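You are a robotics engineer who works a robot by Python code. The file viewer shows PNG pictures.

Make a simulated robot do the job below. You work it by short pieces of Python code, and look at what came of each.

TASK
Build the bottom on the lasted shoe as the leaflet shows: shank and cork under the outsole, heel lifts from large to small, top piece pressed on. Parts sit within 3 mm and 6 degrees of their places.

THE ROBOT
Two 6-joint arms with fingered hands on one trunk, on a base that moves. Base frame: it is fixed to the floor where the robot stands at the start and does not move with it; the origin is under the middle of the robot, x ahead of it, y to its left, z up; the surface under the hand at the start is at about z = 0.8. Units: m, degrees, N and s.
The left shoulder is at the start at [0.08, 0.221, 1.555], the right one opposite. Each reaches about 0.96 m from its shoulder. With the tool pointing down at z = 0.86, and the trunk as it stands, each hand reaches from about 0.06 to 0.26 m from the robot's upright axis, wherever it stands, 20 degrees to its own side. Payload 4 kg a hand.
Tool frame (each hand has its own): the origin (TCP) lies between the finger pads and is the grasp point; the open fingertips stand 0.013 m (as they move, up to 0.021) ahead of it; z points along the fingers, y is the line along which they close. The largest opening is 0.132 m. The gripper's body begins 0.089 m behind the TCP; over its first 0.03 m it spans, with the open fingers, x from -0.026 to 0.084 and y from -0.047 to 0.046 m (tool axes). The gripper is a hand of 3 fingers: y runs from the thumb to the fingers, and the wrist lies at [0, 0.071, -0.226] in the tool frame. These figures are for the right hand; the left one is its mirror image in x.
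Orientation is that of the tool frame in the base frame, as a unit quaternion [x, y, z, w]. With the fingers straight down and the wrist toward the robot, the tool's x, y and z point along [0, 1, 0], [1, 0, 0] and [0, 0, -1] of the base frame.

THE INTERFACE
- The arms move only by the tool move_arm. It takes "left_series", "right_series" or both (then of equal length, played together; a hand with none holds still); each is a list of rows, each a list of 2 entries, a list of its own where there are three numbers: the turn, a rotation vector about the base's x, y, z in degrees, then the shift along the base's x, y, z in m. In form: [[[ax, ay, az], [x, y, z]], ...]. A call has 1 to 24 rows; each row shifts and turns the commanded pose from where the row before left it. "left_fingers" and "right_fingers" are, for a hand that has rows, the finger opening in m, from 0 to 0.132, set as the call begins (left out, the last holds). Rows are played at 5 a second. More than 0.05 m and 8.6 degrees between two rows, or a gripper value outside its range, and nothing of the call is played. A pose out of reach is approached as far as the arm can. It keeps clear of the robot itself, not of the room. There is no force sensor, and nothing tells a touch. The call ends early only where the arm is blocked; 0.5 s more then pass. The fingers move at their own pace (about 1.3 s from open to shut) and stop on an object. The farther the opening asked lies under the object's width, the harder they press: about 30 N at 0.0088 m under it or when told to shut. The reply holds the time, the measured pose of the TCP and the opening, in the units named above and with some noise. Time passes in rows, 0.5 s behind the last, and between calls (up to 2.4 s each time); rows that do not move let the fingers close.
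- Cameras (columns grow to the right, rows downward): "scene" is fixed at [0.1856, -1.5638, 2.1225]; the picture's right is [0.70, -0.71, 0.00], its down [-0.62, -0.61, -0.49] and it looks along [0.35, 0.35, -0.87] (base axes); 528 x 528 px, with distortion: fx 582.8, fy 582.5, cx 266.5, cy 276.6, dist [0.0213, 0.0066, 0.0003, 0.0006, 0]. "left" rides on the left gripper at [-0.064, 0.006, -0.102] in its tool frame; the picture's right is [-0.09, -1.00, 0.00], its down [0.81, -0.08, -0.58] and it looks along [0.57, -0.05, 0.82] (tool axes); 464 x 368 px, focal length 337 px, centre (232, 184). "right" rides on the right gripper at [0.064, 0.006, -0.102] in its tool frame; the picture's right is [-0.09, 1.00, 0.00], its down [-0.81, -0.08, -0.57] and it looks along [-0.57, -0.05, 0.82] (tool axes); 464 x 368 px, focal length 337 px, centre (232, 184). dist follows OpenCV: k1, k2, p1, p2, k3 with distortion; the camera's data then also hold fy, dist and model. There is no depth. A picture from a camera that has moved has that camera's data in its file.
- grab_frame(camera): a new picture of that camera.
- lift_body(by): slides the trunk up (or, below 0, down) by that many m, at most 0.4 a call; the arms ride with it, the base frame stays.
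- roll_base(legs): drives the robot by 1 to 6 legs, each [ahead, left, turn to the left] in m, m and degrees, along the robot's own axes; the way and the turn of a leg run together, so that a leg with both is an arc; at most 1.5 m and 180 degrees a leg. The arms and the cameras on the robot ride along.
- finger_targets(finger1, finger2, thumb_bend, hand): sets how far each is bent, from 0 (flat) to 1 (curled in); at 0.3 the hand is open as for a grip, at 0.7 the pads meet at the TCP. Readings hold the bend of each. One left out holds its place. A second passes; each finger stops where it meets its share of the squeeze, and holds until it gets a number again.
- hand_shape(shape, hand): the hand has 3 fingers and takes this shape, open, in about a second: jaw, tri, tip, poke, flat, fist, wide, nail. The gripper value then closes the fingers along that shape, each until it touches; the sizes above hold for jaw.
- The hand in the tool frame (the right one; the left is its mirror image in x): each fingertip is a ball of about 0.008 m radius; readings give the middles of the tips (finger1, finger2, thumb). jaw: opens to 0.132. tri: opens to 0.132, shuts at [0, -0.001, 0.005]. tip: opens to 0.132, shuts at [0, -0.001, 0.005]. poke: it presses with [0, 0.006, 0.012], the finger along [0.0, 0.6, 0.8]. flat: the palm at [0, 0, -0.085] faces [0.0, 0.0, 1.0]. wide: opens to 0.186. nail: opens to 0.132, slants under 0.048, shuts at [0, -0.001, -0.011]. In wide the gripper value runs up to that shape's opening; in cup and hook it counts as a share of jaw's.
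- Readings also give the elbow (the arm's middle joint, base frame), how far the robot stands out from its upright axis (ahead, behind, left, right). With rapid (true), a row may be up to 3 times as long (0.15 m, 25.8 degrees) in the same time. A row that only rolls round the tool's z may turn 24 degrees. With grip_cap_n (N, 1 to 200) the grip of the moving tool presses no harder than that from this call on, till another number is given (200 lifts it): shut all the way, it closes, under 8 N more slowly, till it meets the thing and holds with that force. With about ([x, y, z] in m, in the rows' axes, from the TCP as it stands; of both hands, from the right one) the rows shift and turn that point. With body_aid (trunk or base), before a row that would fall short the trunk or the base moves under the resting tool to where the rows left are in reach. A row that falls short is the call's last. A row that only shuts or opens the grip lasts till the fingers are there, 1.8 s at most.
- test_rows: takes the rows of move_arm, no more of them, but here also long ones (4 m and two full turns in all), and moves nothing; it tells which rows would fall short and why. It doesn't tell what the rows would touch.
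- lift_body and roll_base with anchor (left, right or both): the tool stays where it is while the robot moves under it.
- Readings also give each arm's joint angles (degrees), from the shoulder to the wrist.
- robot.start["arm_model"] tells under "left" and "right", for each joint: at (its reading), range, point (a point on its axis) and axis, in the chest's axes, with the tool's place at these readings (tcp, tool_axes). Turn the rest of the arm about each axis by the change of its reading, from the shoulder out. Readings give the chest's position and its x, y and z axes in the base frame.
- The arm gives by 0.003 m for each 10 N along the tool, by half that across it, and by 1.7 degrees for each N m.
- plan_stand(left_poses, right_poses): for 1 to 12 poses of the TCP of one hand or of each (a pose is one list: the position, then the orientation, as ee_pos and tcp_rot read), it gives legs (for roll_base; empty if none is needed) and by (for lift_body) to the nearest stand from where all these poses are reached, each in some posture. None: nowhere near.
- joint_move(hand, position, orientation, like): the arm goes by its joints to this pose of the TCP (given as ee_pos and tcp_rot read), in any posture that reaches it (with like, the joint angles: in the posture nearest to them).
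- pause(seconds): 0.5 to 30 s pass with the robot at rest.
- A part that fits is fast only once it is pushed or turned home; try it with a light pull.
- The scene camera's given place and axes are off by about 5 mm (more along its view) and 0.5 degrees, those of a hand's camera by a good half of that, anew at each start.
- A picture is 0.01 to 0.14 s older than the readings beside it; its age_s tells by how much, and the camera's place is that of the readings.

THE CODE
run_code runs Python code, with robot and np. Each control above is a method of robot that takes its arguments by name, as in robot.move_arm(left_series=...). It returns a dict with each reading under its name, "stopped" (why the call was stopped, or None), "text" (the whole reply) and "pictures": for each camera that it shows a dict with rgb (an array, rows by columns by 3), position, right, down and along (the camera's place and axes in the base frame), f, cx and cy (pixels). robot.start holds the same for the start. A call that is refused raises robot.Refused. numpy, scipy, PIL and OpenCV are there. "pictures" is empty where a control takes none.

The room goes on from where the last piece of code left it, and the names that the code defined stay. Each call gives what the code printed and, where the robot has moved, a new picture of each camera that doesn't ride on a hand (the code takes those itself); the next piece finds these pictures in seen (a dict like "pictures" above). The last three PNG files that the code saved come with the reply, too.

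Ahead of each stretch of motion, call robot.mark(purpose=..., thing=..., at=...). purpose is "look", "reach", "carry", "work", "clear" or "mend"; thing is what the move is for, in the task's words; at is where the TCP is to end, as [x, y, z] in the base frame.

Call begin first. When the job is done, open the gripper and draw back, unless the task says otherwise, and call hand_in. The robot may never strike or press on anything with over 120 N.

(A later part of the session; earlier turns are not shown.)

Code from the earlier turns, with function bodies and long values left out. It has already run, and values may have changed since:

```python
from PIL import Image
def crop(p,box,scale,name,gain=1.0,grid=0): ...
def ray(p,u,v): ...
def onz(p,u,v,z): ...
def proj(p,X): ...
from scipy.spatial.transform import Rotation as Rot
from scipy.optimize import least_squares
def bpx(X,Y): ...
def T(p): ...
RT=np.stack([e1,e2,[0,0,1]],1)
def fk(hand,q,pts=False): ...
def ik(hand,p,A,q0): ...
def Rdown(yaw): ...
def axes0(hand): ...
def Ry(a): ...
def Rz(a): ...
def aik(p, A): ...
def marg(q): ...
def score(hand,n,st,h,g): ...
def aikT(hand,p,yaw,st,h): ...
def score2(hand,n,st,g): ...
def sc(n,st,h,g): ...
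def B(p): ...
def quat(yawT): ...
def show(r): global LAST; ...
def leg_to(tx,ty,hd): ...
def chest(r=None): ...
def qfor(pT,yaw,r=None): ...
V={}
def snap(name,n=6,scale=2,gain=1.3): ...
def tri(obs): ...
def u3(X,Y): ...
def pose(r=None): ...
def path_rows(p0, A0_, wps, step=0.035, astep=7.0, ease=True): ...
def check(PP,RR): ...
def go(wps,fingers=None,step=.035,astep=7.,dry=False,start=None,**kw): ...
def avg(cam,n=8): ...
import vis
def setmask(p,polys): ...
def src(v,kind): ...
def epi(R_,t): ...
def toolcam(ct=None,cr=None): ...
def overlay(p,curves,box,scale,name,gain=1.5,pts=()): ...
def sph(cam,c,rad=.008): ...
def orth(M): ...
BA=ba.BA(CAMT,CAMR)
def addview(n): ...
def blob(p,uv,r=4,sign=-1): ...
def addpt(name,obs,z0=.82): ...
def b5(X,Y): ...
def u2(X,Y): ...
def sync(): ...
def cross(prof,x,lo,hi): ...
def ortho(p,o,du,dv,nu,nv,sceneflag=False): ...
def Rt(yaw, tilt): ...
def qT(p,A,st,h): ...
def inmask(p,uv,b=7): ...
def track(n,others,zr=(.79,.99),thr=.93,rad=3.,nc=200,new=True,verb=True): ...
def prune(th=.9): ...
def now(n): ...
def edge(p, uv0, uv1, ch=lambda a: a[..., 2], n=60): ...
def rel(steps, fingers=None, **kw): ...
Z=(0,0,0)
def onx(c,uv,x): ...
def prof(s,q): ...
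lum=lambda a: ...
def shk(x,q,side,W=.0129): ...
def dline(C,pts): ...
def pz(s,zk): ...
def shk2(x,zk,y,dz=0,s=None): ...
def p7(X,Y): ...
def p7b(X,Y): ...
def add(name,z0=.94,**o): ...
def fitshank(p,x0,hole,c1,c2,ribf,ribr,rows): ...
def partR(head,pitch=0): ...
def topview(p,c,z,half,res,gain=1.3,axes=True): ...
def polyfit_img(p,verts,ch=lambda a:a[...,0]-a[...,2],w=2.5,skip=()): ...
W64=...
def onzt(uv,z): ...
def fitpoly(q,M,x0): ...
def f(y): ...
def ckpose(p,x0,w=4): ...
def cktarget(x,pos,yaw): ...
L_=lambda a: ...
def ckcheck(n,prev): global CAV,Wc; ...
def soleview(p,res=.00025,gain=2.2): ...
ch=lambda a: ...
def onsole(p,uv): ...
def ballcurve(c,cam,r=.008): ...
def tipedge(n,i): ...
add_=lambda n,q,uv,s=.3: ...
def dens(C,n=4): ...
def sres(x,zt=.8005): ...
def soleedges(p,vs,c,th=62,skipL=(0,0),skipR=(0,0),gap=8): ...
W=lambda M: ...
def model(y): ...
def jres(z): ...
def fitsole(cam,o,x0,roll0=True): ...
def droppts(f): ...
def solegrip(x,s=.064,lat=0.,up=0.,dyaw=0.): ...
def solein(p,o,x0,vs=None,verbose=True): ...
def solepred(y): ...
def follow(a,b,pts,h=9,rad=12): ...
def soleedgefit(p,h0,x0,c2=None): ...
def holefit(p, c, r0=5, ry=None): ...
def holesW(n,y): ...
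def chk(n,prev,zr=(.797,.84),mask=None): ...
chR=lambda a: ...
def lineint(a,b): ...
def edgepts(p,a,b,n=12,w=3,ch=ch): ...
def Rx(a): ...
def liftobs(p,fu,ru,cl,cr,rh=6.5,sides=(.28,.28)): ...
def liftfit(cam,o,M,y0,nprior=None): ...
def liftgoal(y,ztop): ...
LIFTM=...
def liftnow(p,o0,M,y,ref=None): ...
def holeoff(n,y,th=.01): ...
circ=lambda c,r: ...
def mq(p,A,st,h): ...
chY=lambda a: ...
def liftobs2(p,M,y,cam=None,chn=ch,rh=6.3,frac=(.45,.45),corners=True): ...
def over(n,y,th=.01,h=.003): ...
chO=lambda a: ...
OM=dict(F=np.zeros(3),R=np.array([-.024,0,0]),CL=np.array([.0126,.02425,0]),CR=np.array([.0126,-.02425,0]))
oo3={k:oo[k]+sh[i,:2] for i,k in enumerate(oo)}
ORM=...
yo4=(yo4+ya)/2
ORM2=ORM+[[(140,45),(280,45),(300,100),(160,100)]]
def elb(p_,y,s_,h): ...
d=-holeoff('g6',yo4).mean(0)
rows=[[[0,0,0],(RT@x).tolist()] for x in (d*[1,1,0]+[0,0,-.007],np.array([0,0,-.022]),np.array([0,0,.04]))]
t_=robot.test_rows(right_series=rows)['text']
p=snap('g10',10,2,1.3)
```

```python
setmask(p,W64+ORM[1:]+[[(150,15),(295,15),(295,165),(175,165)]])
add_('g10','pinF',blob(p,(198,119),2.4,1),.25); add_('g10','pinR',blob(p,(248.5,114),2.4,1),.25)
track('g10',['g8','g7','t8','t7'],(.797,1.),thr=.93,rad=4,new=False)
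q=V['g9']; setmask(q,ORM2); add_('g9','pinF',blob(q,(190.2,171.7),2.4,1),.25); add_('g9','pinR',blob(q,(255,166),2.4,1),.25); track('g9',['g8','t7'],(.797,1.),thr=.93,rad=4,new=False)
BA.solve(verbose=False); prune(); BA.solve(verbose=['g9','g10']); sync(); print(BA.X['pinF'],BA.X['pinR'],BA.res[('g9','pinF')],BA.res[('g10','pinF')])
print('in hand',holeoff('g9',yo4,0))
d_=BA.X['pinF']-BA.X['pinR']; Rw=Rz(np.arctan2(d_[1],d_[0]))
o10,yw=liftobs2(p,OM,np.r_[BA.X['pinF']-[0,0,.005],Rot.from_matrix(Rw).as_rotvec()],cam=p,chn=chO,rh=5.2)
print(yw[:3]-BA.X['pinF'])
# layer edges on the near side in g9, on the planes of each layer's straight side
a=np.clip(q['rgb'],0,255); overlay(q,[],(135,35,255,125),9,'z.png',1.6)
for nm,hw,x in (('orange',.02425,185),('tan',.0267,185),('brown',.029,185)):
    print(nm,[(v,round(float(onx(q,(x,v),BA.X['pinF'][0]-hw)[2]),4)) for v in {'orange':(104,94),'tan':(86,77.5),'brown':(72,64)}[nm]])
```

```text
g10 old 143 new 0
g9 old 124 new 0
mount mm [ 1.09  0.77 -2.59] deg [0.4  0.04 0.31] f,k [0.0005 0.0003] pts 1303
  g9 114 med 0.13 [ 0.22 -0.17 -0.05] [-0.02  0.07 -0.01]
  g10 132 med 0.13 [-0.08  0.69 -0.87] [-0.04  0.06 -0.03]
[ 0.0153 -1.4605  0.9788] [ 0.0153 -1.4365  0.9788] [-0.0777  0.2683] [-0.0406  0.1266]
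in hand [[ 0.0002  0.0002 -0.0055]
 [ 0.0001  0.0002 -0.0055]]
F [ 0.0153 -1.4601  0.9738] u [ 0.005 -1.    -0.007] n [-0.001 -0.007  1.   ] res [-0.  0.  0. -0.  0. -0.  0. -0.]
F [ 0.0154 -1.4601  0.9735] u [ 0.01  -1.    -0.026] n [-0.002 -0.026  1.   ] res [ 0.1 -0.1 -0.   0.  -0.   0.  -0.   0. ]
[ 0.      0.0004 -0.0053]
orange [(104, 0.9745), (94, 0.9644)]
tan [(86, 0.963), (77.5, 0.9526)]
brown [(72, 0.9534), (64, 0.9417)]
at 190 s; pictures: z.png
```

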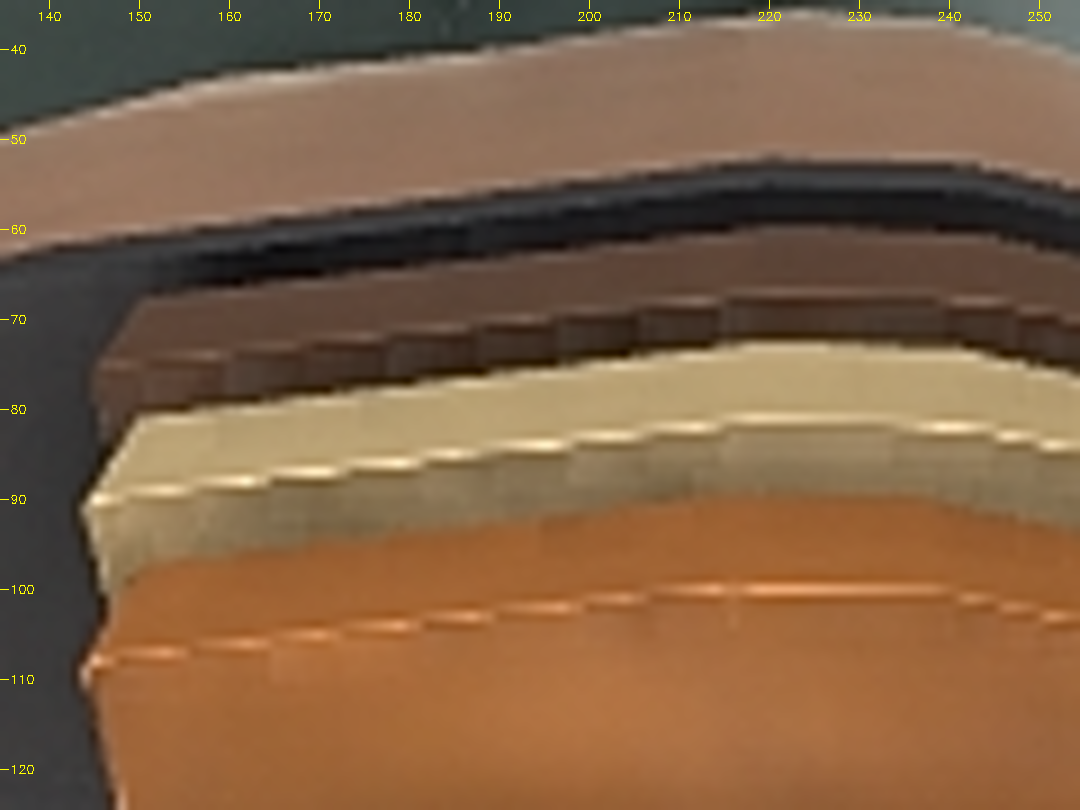

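```python
ims=[]
for n,c in [('o6',(85,210)),('o7',(20,185)),('g9',(231,263)),('t7',(227,268)),('o21',(20,155)),('o5',(48,190))]:
    x0,y0=max(c[0]-30,0),c[1]-30; overlay(V[n],[],(x0,y0,x0+60,y0+60),8,'z.png',2.4); ims.append(np.array(Image.open('z.png')))
Image.fromarray(np.vstack([np.hstack(ims[:3]),np.hstack(ims[3:])])).save('z.png')
crop(V['t7'],(170,295,375,368),6,'z2.png',1.)
```

```text
at 190 s; pictures: z.png, z2.png
```

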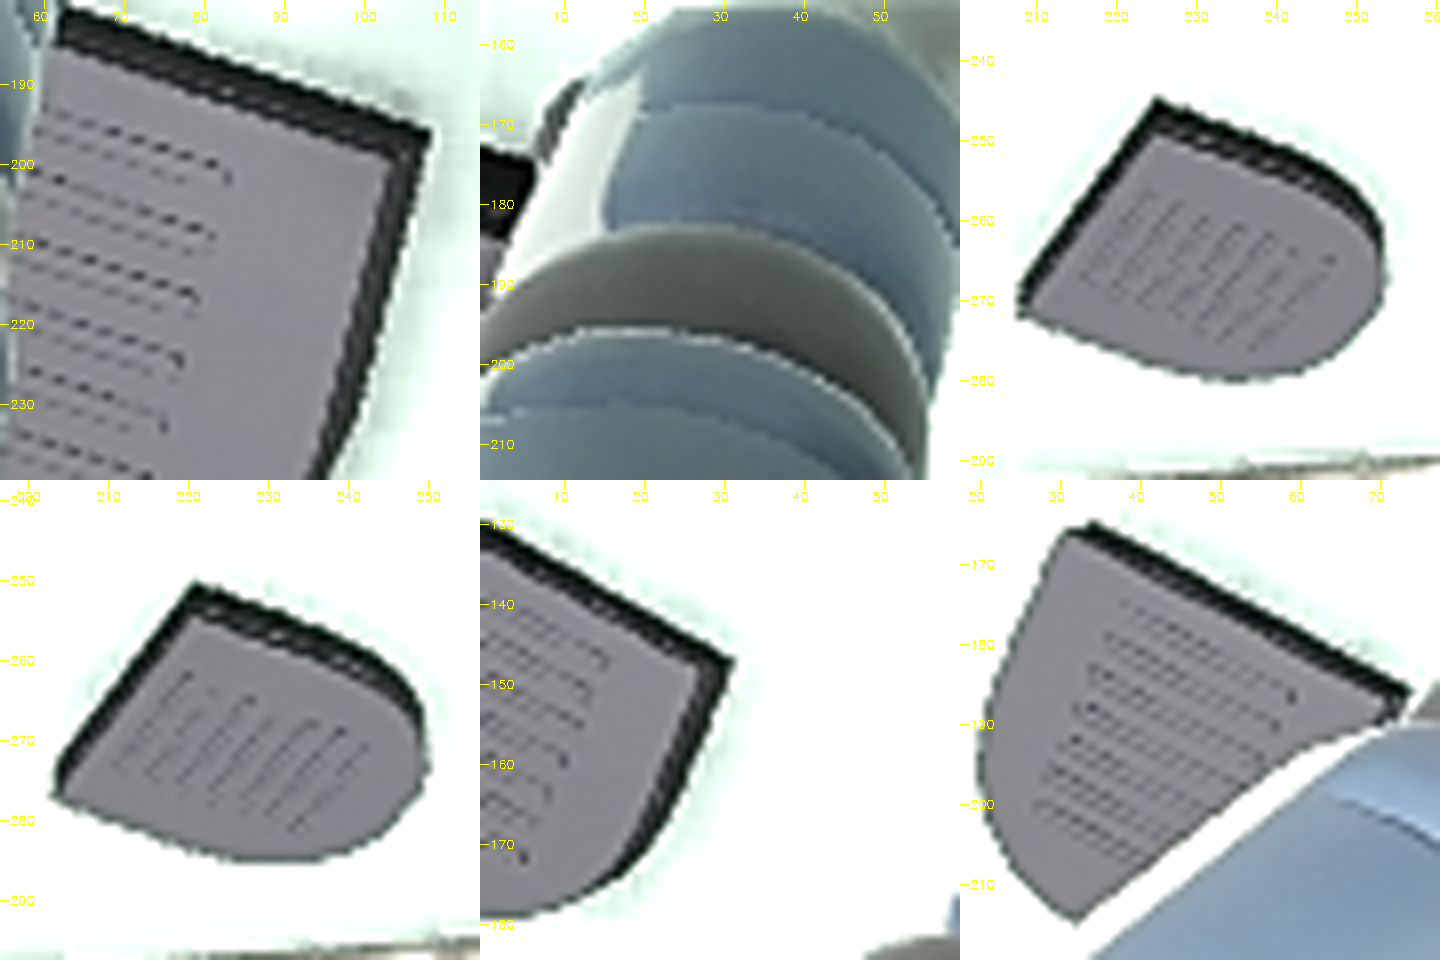

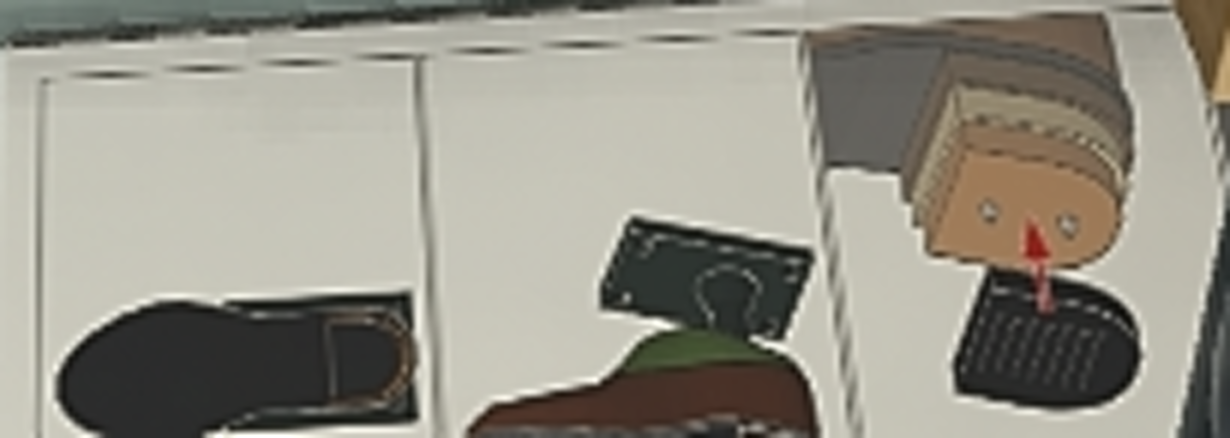

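```python
k1,e_=tri([(V['o6'],(103.3,199.5)),(V['g9'],(224.7,249.7)),(V['t7'],(220.7,255)),(V['o21'],(26.5,148.5))]); print(k1,e_)
k1b,e_=tri([(V['o6'],(108.5,196)),(V['g9'],(225,244.7)),(V['t7'],(221,250)),(V['o21'],(31.7,147))]); print(k1b,e_)
k2,e_=tri([(V['g9'],(207.5,272)),(V['t7'],(202.7,277.2)),(V['o5'],(30.8,166))]); print(k2,e_)
for n,uv in (('o6',(108.5,196)),('g9',(225,244.7)),('t7',(221,250)),('o21',(31.7,147))):
    c=V[n]; d=vis.rays(c,uv); t=((k1-c['position'])[:2]@d[:2])/(d[:2]@d[:2]); print(n,k1[2]-(c['position']+d*t)[2])
k2=onz(V['g9'],207.5,272,k1[2]); vk=(k1-k2)/np.linalg.norm(k1-k2); uk=np.array([-vk[1],vk[0],0]); uk*=np.sign(-uk[0]); print(np.linalg.norm(k1-k2),np.degrees(np.arctan2(uk[1],uk[0])),(k1+k2)/2)
```

```text
[ 0.2303 -1.4728  0.8071] [[-0.6, -0.2], [0.1, -0.1], [-0.1, 0.2], [0.5, 0.2]]
[ 0.2303 -1.4726  0.7992] [[-0.2, -0.6], [0.1, -0.0], [-0.1, 0.0], [0.1, 0.3]]
[ 0.2671 -1.498   0.8059] [[0.0, -0.1], [0.1, 0.2], [0.1, -0.2]]
o6 0.00746169447186007
g9 0.007933650843425788
t7 0.007998610296024555
o21 0.007933897189910444
0.04341873356532869 -125.05396027241756 [ 0.2481 -1.4853  0.8071]
at 190 s; pictures: none, as the robot has not moved
```

```python
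yawK=56.; uk=-Rdown(yawK)[:,1]; Gk=np.array([.2485,-1.4855,0])-.0225*uk
Ak=Rdown(yawK)@Rx(np.radians(-.8)); Pk=np.r_[Gk[:2],.813]; print(Pk)
robot.mark(purpose='reach',thing='black top piece',at=B(Pk).tolist())
r=go([((.11,-1.455,1.01),Rdown(78)),((.21,-1.464,.93),Rdown(63)),(Pk+[0,0,.064],Ak)],fingers=.056,step=.04,astep=7,start=now('g10'))
show(robot.lift_body(by=-.043))
show(robot.pause(seconds=.6))
p=snap('k1',12,2,1.8); addview('k1'); print(vis.prj(p,np.array([k1,k2])))
```

```text
[ 0.2611 -1.4668  0.813 ]
9 rows; margins [20, 23, 19, 16, 15, 16, 17, 19, 23, 25]
t 191.9 stopped None | base T [-0.3974 -1.1078] 33.2 | tcp T [ 0.2624 -1.4676  0.876 ] yaw 55.85 z [ 0.0088  0.0111 -0.9999] | w 0.0559 | q [50.5, 28.0, 0.0, 48.7, -37.3, -89.7, -68.8] chest 1.5329
t 193.0 stopped None | base T [-0.3974 -1.1078] 33.2 | tcp T [ 0.2628 -1.4684  0.8341] yaw 55.98 z [ 0.0087  0.0111 -0.9999] | w 0.0559 | q [50.5, 28.0, 0.0, 48.7, -37.3, -89.7, -68.8] chest 1.4906
t 193.6 stopped None | base T [-0.3974 -1.1078] 33.2 | tcp T [ 0.2638 -1.4673  0.8353] yaw 55.74 z [ 0.0105  0.0101 -0.9999] | w 0.0559 | q [50.5, 28.1, 0.0, 48.3, -37.3, -89.4, -68.6] chest 1.4908
[[159.287   87.4547]
 [178.2547 178.5691]]
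at 194 s; pictures: scene, k1.png
```

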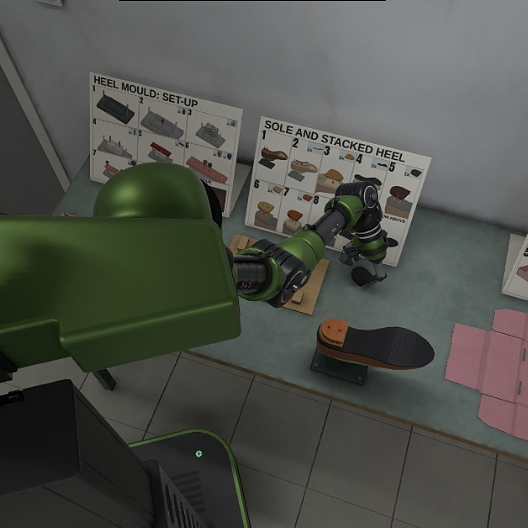

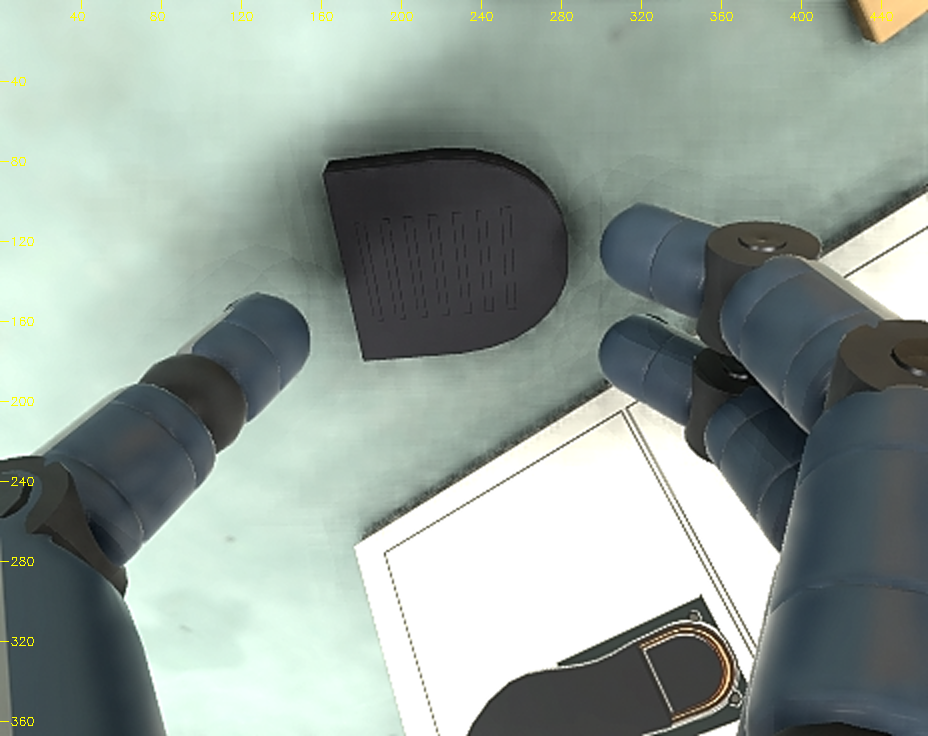

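```python
lg_=lambda a:np.log(a.mean(2)+10)
br=edgepts(p,(161.3,87),(181.5,179.3),20,2.5); s2=edgepts(p,(184,179.3),(222,177),10,2.5); s1=edgepts(p,(164,85.6),(210,81),12,1.8,lg_); bt=edgepts(p,(166,79.7),(210,75.3),12,2)
c1_,c2_=lineint(br,s1),lineint(br,s2); print(c1_,c2_)
add('kc1',.807,o6=(103.3,199.5,.4),g9=(224.7,249.7,.4),t7=(220.7,255,.4),o21=(26.5,148.5,.4),k1=(*c1_,.3))
add('kc2',.807,g9=(207.5,272,.4),t7=(202.7,277.2,.4),o5=(30.8,166,.4),k1=(*c2_,.3))
BA.extra.append((['kc1','kc2'],lambda a,b:[(a[2]-b[2])/.0001]))
setmask(p,W64+ORM[1:]); BA.solve(verbose=False); sync()
track('k1',['t5','t7','g8','o6','o5'],(.797,.81),thr=.9,rad=4)
BA.solve(verbose=False); prune(); BA.solve(verbose=['k1']); sync(); print(BA.X['kc1'],BA.X['kc2'],BA.sd('kc1'))
ZK=BA.X['kc1'][2]; C1,C2=onz(p,*c1_,ZK),onz(p,*c2_,ZK); vk=(C2-C1)/np.linalg.norm(C2-C1); uk=np.array([vk[1],-vk[0],0]); Mk=(C1+C2)/2; loc=lambda X:np.array([(X-Mk)@uk,(X-Mk)@vk])
print('width',np.linalg.norm(C1-C2),'u',np.degrees(np.arctan2(uk[1],uk[0])))
d=vis.rays(p,bt.mean(0)); t=((onz(p,*s1.mean(0),ZK)-p['position'])@vk)/(d@vk); print('bottom',(p['position']+d*t)[2])
cen=np.array([232,126.]); OUT=[]
for a in range(-20,91,10):
    d=np.array([np.cos(np.radians(a)),np.sin(np.radians(a))]); e=edge(p,cen+d*45,cen+d*58); OUT.append(loc(onz(p,*e,ZK))); print(a,OUT[-1].round(4),end='; ')
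print([loc(onz(p,*x,ZK)).round(4) for x in (s2[0],s2[-1],s1[0],s1[-1])])
overlay(p,[s1,bt,br,s2],(150,65,295,190),7,'z.png',3.5)
crop(p,(300,295,385,368),10,'z2.png',1.1,10)
```

```text
[160.5144  86.2676] [181.1705 180.0986]
k1 old 10 new 57
mount mm [ 1.07  0.73 -2.58] deg [0.39 0.04 0.31] f,k [0.0006 0.0003] pts 1342
  k1 48 med 0.1 [-0.2  -0.6  -0.48] [-0.03 -0.05 -0.19]
[ 0.2301 -1.4726  0.8069] [ 0.2669 -1.4979  0.8069] [0.3204 0.2575 0.6372]
width 0.04475696711934382 u -124.44220375241342
bottom 0.7992032797924992
-20 [-0.0469 -0.0084]; -10 [-0.0479 -0.0044]; 0 [-0.048  -0.0003]; 10 [-0.0479  0.004 ]; 20 [-0.0469  0.0082]; 30 [-0.0451  0.0122]; 40 [-0.0423  0.0153]; 50 [-0.0391  0.018 ]; 60 [-0.0356  0.0201]; 70 [-0.0318  0.0213]; 80 [-0.0279  0.0222]; 90 [-0.0238  0.0227]; [array([-0.0024,  0.0223]), array([-0.0181,  0.0228]), array([-0.0025, -0.0224]), array([-0.0185, -0.0227])]
at 194 s; pictures: z.png, z2.png
```

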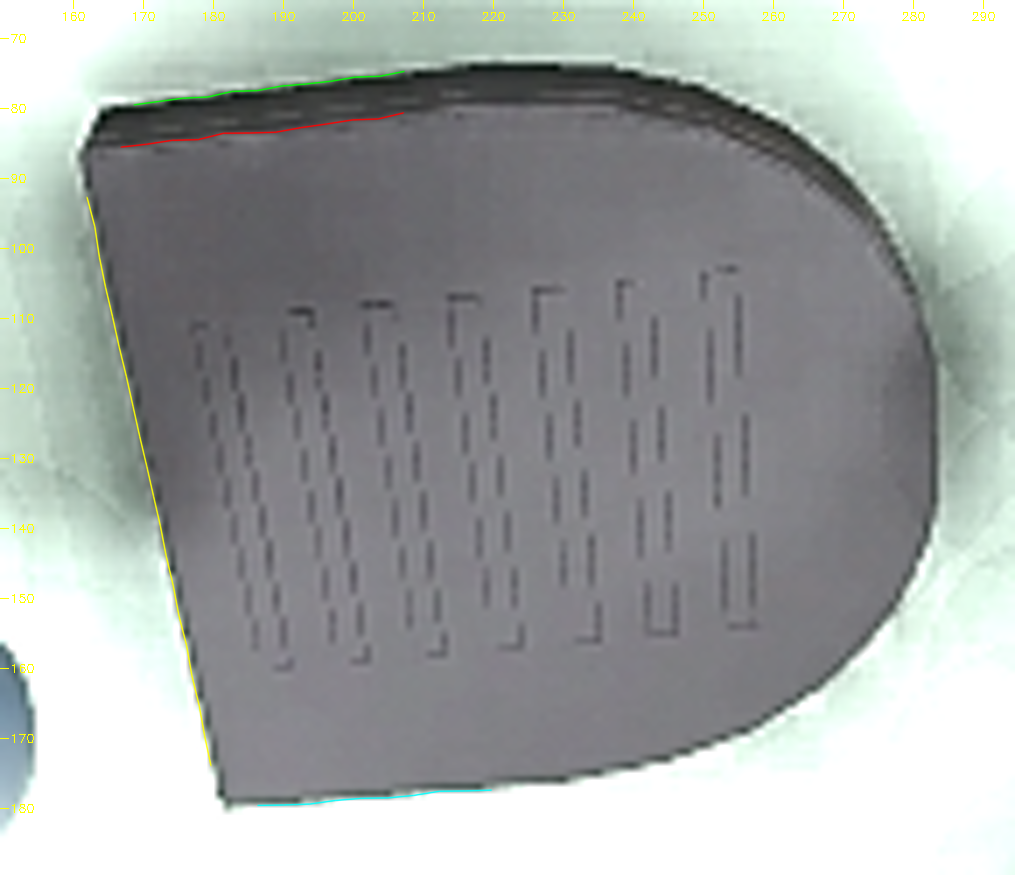

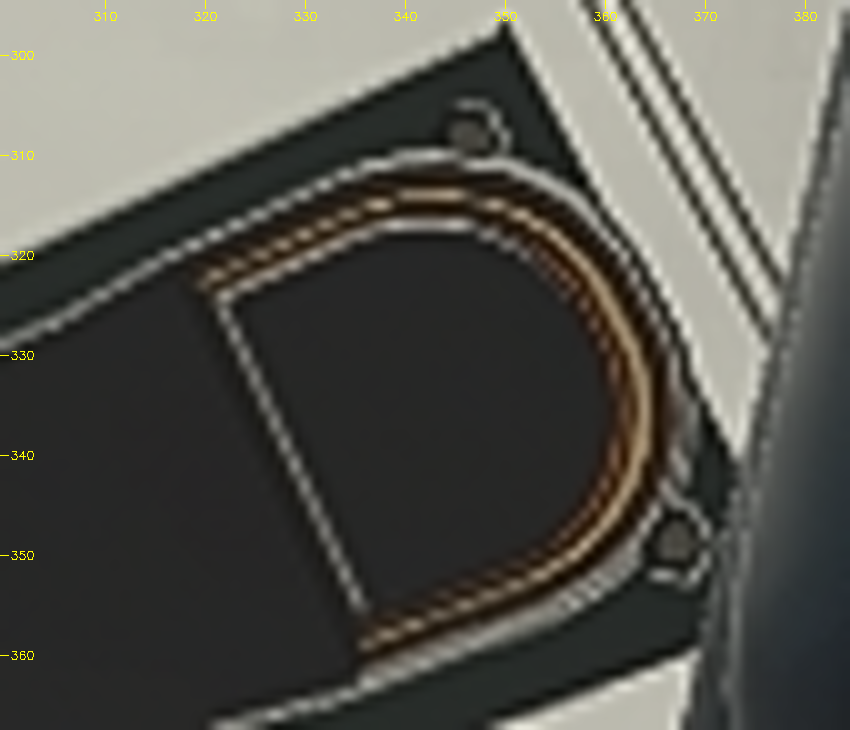

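```python
KM=dict(CL=np.array([.0115,.0224,0]),CR=np.array([.0115,-.0224,0]),BK=np.array([-.0365,0,0]))
yawK=np.degrees(np.arctan2(-uk[1],-uk[0])); Ak=Rdown(yawK)@Rx(np.radians(-.8)); Pk=np.r_[(Mk-.023*uk)[:2],ZK+.006]-Rdown(yawK)@[0,-.0005,0]; print(yawK,Pk-now('k1')[0])
Fk=Mk-.0115*uk
r=go([(Pk+[0,0,.008],Ak),(Pk,Ak)],fingers=.052,step=.01,start=now('k1'))
r=rel([Z,Z]); print(r['right_fingertips'])
p=snap('k2',12,2,1.8); addview('k2'); tc=toolcam(*BA.mount())
OUTK=np.array([[o[0]+.0115,abs(o[1]),0] for o in OUT[2:]]+[[.0115-.0181,.0228,0],[.0115,.0224,0]]); OUTK[0,1]=0
KL=OUTK[::-1].copy(); KR=KL*[1,-1,1]; KOUT=np.vstack([KL,KR[::-1][1:]])
def topfit(p,y,cam=None,nprior=None,skip=lambda X:False,w=2.2,it=2,verbose=True):
    cam=cam or tc
    for k_ in range(it):
        Rl=Rot.from_rotvec(y[3:]).as_matrix(); Pj=lambda X: vis.prj(cam,np.array(X)@Rl.T+y[:3])
        C=dens(np.vstack([KOUT,KOUT[:1]]),3); br_=np.array([[.0115,t,0] for t in np.linspace(-.0205,.0205,22)]); sides=np.array([[x,s*(.0224+(.0115-x)*.02),0] for s in(1,-1) for x in np.linspace(.0095,-.006,9)])
        arc=dens(KOUT[1:-1],2); pts=[]; grp=[]
        for name,S_ in (('b',br_),('s',sides),('a',arc)):
            for i,X in enumerate(S_):
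                if skip(X): continue
                nrm_={'b':np.array([1.,0,0]),'s':np.array([0,np.sign(X[1]),0.])}.get(name)
                if nrm_ is None: t_=S_[min(i+1,len(S_)-1)]-S_[max(i-1,0)]; nrm_=np.array([t_[1],-t_[0],0]); nrm_*=np.sign(nrm_@(X-[-.012,0,0]))/np.linalg.norm(nrm_)
                side=(cam['position']-(Rl@X+y[:3]))@(Rl@nrm_)
                if -.0005<side<.02: continue
                a=Pj(X); n2=Pj(X+nrm_*.001)-a; n2/=np.linalg.norm(n2); ww=w if side<0 else 1.7
                pts.append(edge(p,a-n2*ww*(2 if k_==0 and side<0 else 1),a+n2*ww*(2 if k_==0 and side<0 else 1),ch if side<0 else lg_))
        pts=np.array(pts); CL_=np.vstack([KOUT,KOUT[:1]])
        def f(z):
            Rr=Rot.from_rotvec(z[3:]).as_matrix(); r=[dline(vis.prj(cam,CL_@Rr.T+z[:3]),pts)]
            if nprior is not None: r.append((Rr[:,2]-nprior[0])/np.radians(nprior[1])*.3)
            return np.concatenate(r)
        s=least_squares(f,y,loss='soft_l1',f_scale=.3,x_scale=[.001]*3+[.02]*3); y=s.x; Rr=Rot.from_rotvec(y[3:]).as_matrix()
    if verbose: print('F',y[:3].round(4),'u',Rr[:,0].round(3),'n',Rr[:,2].round(3),'med',np.median(abs(s.fun)).round(2),len(pts))
    return y,pts
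P_,A_=now('k2'); yk=np.r_[A_.T@(Fk-P_),Rot.from_matrix(A_.T@np.stack([uk,vk,[0,0,1]],1)).as_rotvec()]; print(yk[:3])
yk,pts=topfit(p,yk,nprior=(A_[2],.4))
overlay(p,[vis.prj(tc,np.vstack([KOUT,KOUT[:1]])@Rot.from_rotvec(yk[3:]).as_matrix().T+yk[:3])],(130,85,330,225),5,'z.png',3.,pts[::3])
```

```text
55.5577962475866 [-0.0014  0.0013 -0.0203]
4 rows; margins [25, 24, 22, 20, 18]
t 194.7 stopped None | base T [-0.3974 -1.1078] 33.2 | tcp T [ 0.262  -1.466   0.8136] yaw 55.74 z [ 0.0095  0.0084 -0.9999] | w 0.0519 | q [50.4, 29.9, 0.0, 41.9, -37.4, -85.9, -65.7] chest 1.4914
t 195.6 stopped None | base T [-0.3974 -1.1078] 33.2 | tcp T [ 0.262  -1.4661  0.8141] yaw 55.74 z [ 0.0085  0.0066 -0.9999] | w 0.051 | q [50.3, 30.0, 0.0, 41.8, -37.6, -86.0, -65.7] chest 1.4914
[[0.012, 0.034, 0.0045], [-0.0121, 0.0343, 0.0054], [0.0002, -0.0354, 0.0049]]
[-0.     -0.0117  0.0072]
F [-0.0001 -0.0116  0.0078] u [ 0.001 -1.    -0.009] n [-0.002  0.009 -1.   ] med 0.14 79
at 196 s; pictures: scene, k2.png, z.png
```

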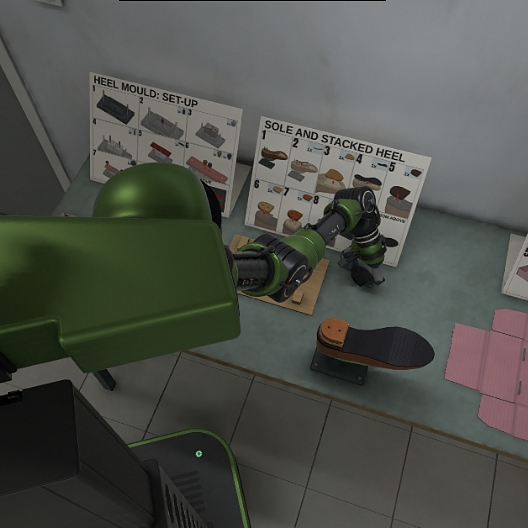

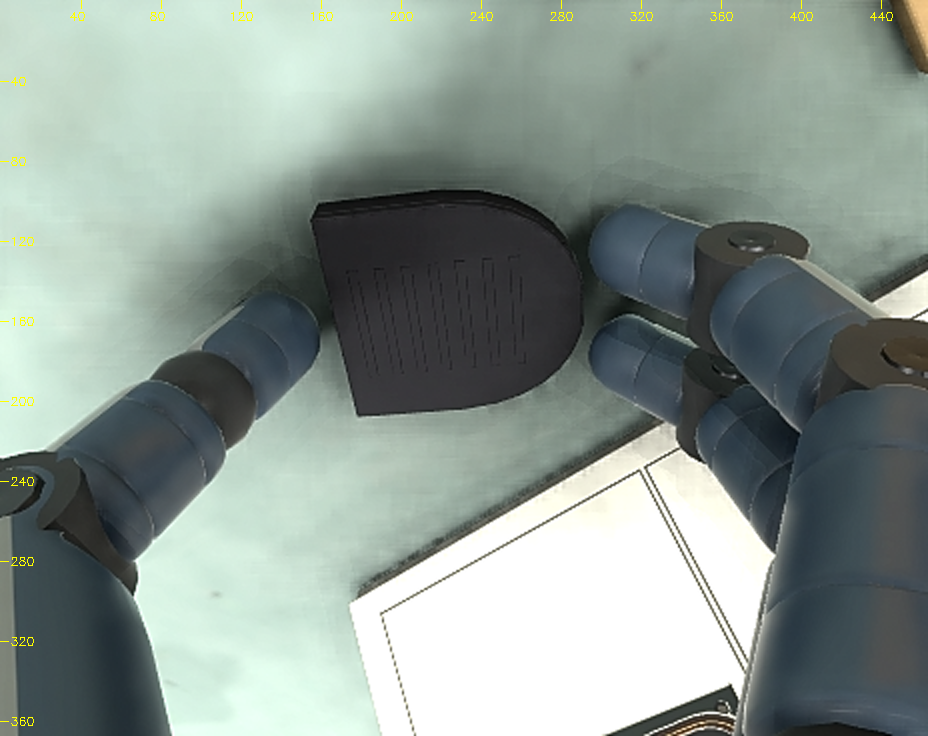

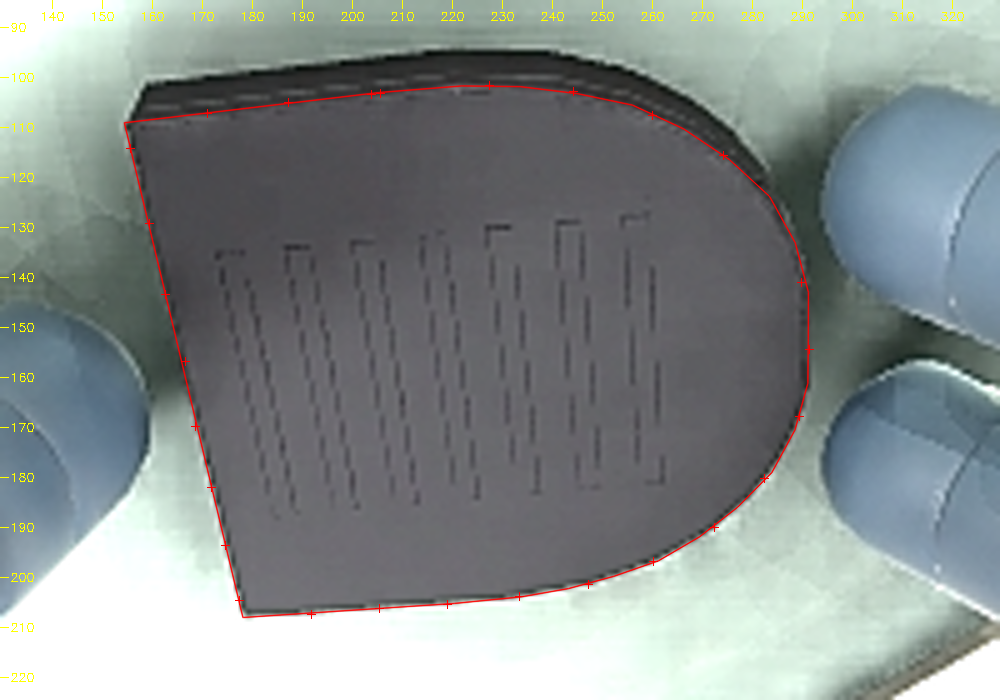

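```python
setmask(p,W64+ORM[1:]+LIFTM[1:3])
br=edgepts(p,(154.7,109),(178.2,208),20,2.5); s2=edgepts(p,(181,207.7),(222,205),10,2.5); s1=edgepts(p,(158,108.6),(208,103),12,1.8,lg_); bt=edgepts(p,(161,101.3),(208,96.3),12,2)
add_('k2','kc1',lineint(br,s1),.3); add_('k2','kc2',lineint(br,s2),.3)
track('k2',['k1','t5','t7','g8'],(.797,.86),thr=.92,rad=4)
BA.solve(verbose=False); prune(); BA.solve(verbose=['k1','k2']); sync(); print(now('k2')[0],Pk,BA.X['kc1'],BA.X['kc2'])
print(np.round(sorted([BA.X[q][2] for (v,q) in BA.obs if v=='k2' and BA.X[q][2]<.804 and BA.sd(q)[2]<1.5]),4))
for n in ('b2','b3','t1','t2','g1','g2','k1','k2','o7','o8','o9'): print(n,V[n]['r']['chest position'][2],pose(V[n]['r'])[0][2])
```

```text
k2 old 23 new 58
mount mm [ 1.08  0.75 -2.6 ] deg [0.39 0.04 0.31] f,k [0.0006 0.0003] pts 1388
  k1 70 med 0.14 [-0.06 -0.48 -0.57] [-0.05  0.02 -0.18]
  k2 64 med 0.15 [0.01 0.19 0.25] [ 0.01 -0.11 -0.14]
[ 0.2615 -1.4659  0.8145] [ 0.2618 -1.4658  0.8129] [ 0.2303 -1.4725  0.8064] [ 0.2672 -1.4978  0.8064]
Traceback (most recent call last):
  File "code182", line 6, in <module>
    print(np.round(sorted([BA.X[q][2] for (v,q) in BA.obs if v=='k2' and BA.X[q][2]<.804 and BA.sd(q)[2]<1.5]),4))
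                                                                                             ~~~~~^^^
KeyError: 't1527'
at 196 s; pictures: none, as the robot has not moved
```

```python
print(np.round(sorted([BA.X[q][2] for (v,q) in BA.obs if v=='k2' and q in BA.pi and BA.X[q][2]<.804 and BA.sd(q)[2]<1.5]),4))
for n in ('b2','b3','t1','t2','g1','g2','k1','k2','o7','o8','o9'): print(n,V[n]['r']['chest position'][2],pose(V[n]['r'])[0][2],now(n)[0][2].round(4))
for n in ('o8','o9'):
    P_,A_=now(n); print(n,[(P_+A_@t)[2].round(4) for t in np.array(V[n]['r']['right_fingertips'])])
P_,A_=now('k2'); print([(P_+A_@t)[2].round(4) for t in np.array(V['k2']['r']['right_fingertips'])])
overlay(p,[],(110,125,200,215),6,'z.png',1.6); a=np.array(Image.open('z.png')); overlay(p,[],(265,90,355,205),6,'z.png',1.6); b=np.array(Image.open('z.png'))
Image.fromarray(np.hstack([np.pad(a,((0,150),(0,0),(0,0))),b])).save('z.png')
```

```text
[0.7933 0.7953 0.7959 0.7968 0.7973 0.7974 0.7976 0.798  0.798  0.7982 0.7985 0.7985 0.7985 0.7987 0.7988 0.7991 0.7992 0.7992 0.7993 0.7995 0.8002 0.8002
 0.8002 0.8009 0.8013 0.8016 0.8017 0.8029 0.803  0.8034]
b2 1.5058 0.8286 0.8285
b3 1.5059 0.8133 0.8134
t1 1.5491 0.8303 0.8301
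t2 1.5491 0.8145 0.8138
g1 1.3786 0.8381 0.8372
g2 1.3786 0.8147 0.8142
k1 1.4908 0.8353 0.8331
k2 1.4914 0.8141 0.8145
o7 1.5055 0.8207 0.8217
o8 1.5047 0.8162 0.8143
o9 1.5056 0.8189 0.8179
o8 [np.float64(0.8093), np.float64(0.8075), np.float64(0.8089)]
o9 [np.float64(0.8139), np.float64(0.8079), np.float64(0.813)]
[np.float64(0.8103), np.float64(0.8095), np.float64(0.8092)]
at 196 s; pictures: z.png
```

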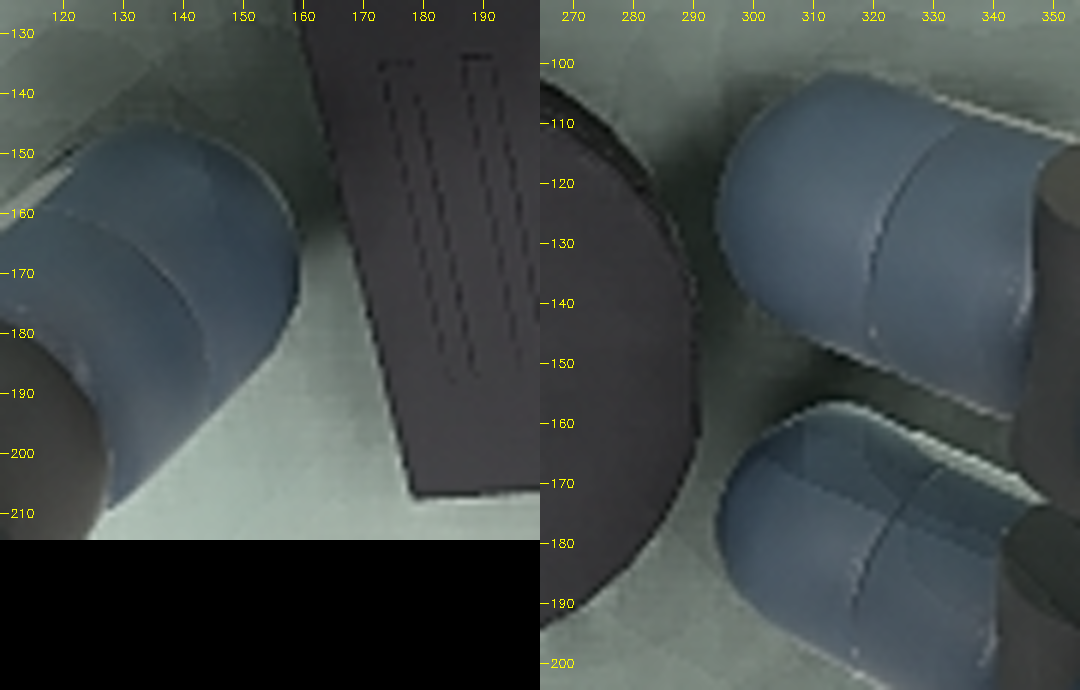

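```python
r=rel([(0,0,-.0006),Z,Z,Z],fingers=.038,grip_cap_n=5); print(r['right_fingertips'])
pa=snap('k3',8,2,1.8)
robot.mark(purpose='carry',thing='black top piece',at=B([.0153,-1.449,.99]).tolist())
r=rel([(0,0,.003),(0,0,.005),(-.001,0,.005),Z]); print(r['right_fingertips'])
p=snap('k4',10,2,1.8); addview('k4')
skipK=lambda X:(X[0]>.011 and abs(X[1])<.012) or (X[0]<-.029 and abs(X[1])>.002)
yk3,_=topfit(pa,yk,skip=skipK); yk4,pts=topfit(p,yk3,skip=skipK)
overlay(p,[vis.prj(tc,np.vstack([KOUT,KOUT[:1]])@Rot.from_rotvec(yk4[3:]).as_matrix().T+yk4[:3])],(130,85,330,225),5,'z.png',3.,pts[::2])
```

```text
t 196.9 stopped None | base T [-0.3974 -1.1078] 33.2 | tcp T [ 0.262  -1.4661  0.8134] yaw 55.74 z [ 0.0068  0.0076 -0.9999] | w 0.044 | q [50.3, 30.1, 0.0, 41.5, -37.6, -85.8, -65.6] chest 1.4913
[[0.0131, 0.0288, 0.0048], [-0.0107, 0.0296, 0.005], [0.0, -0.0303, 0.004]]
t 198.1 stopped None | base T [-0.3974 -1.1078] 33.2 | tcp T [ 0.2617 -1.466   0.8257] yaw 55.85 z [ 0.007   0.0121 -0.9999] | w 0.0383 | q [50.4, 28.3, 0.0, 46.6, -37.3, -88.4, -67.7] chest 1.4913
[[0.0124, 0.0262, 0.0051], [-0.0119, 0.0249, 0.0053], [0.0004, -0.0281, 0.0033]]
F [ 0.0002 -0.0124  0.0068] u [ 0.001 -1.    -0.008] n [-0.007  0.008 -1.   ] med 0.12 54
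F [ 0.0003 -0.0133  0.0077] u [-0.002 -1.    -0.03 ] n [ 0.003  0.03  -1.   ] med 0.68 54
at 198 s; pictures: scene, k3.png, k4.png, z.png
```

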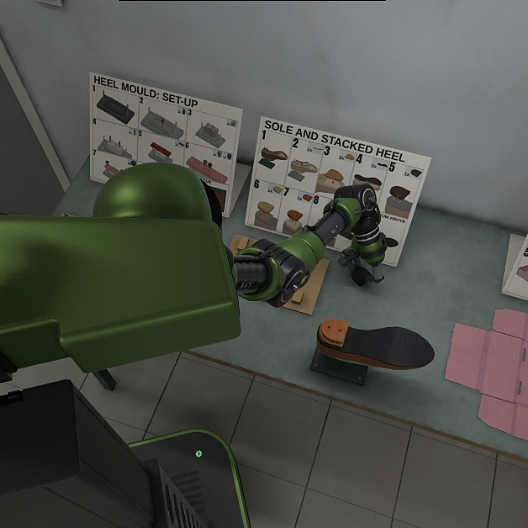

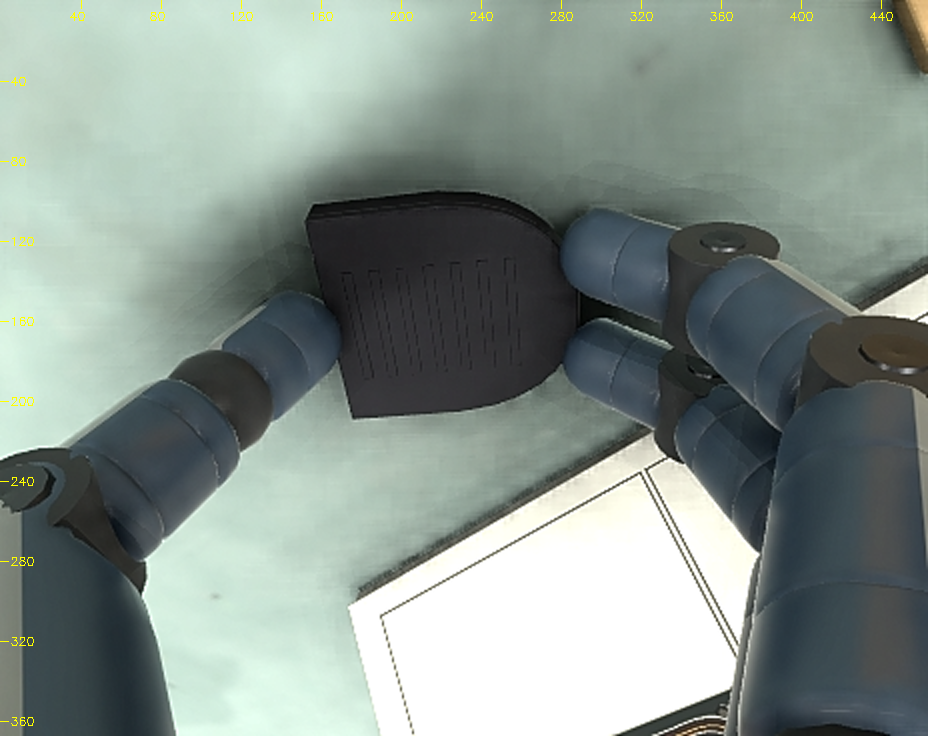

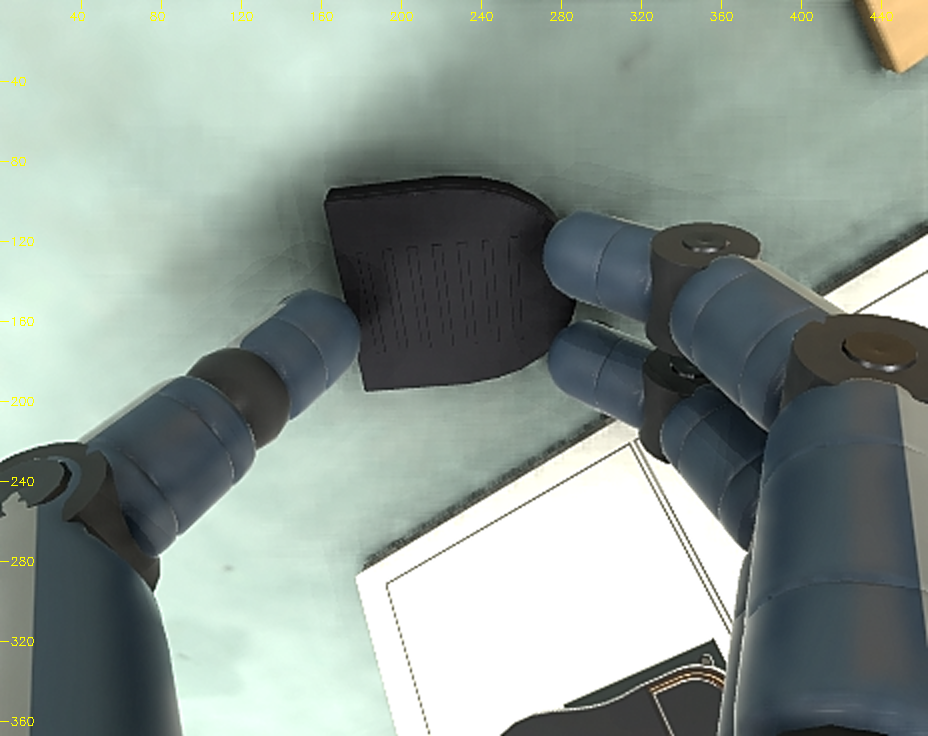

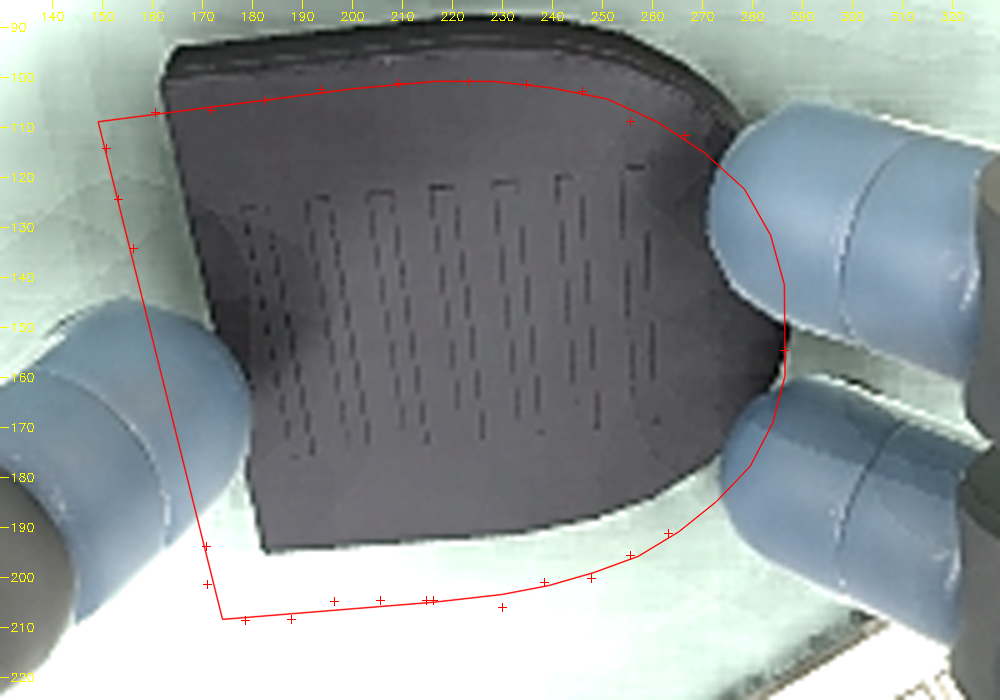

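```python
ims=[]
for n in ('v10','v11','s7','v12'):
    tips=np.array(V[n]['r']['right_fingertips']); print(n,pose(V[n]['r'])[0],now(n)[0] if n in BA.views else None,V[n]['r']['right_grip_width'],V[n]['r']['right_bend'])
    overlay(V[n],[ballcurve(t,tc) for t in tips],(110,110,350,260),4,'z.png',1.5); ims.append(np.array(Image.open('z.png')))
Image.fromarray(np.vstack([np.hstack(ims[:2]),np.hstack(ims[2:])])).save('z.png')
for n in ('v10','v11','v12'):
    P_,A_=now(n) if n in BA.views else pose(V[n]['r']); print(n,[(P_+A_@t)[2].round(4) for t in np.array(V[n]['r']['right_fingertips'])])
```

```text
v10 [ 0.1682 -1.17    0.8509] [ 0.1682 -1.1702  0.8504] 0.023 [0.69, 0.69, 0.48]
v11 [ 0.1683 -1.175   0.8041] [ 0.1679 -1.1745  0.8035] 0.0238 [0.69, 0.69, 0.48]
s7 [ 0.0181 -1.5161  0.9987] [ 0.0174 -1.5155  0.9975] 0.0244 [0.68, 0.68, 0.48]
v12 [ 0.169  -1.1738  0.8037] None 0.0047 [0.74, 0.74, 0.56]
v10 [np.float64(0.8615), np.float64(0.8612), np.float64(0.8624)]
v11 [np.float64(0.8145), np.float64(0.8145), np.float64(0.8155)]
v12 [np.float64(0.8143), np.float64(0.8144), np.float64(0.8163)]
at 198 s; pictures: z.png
```

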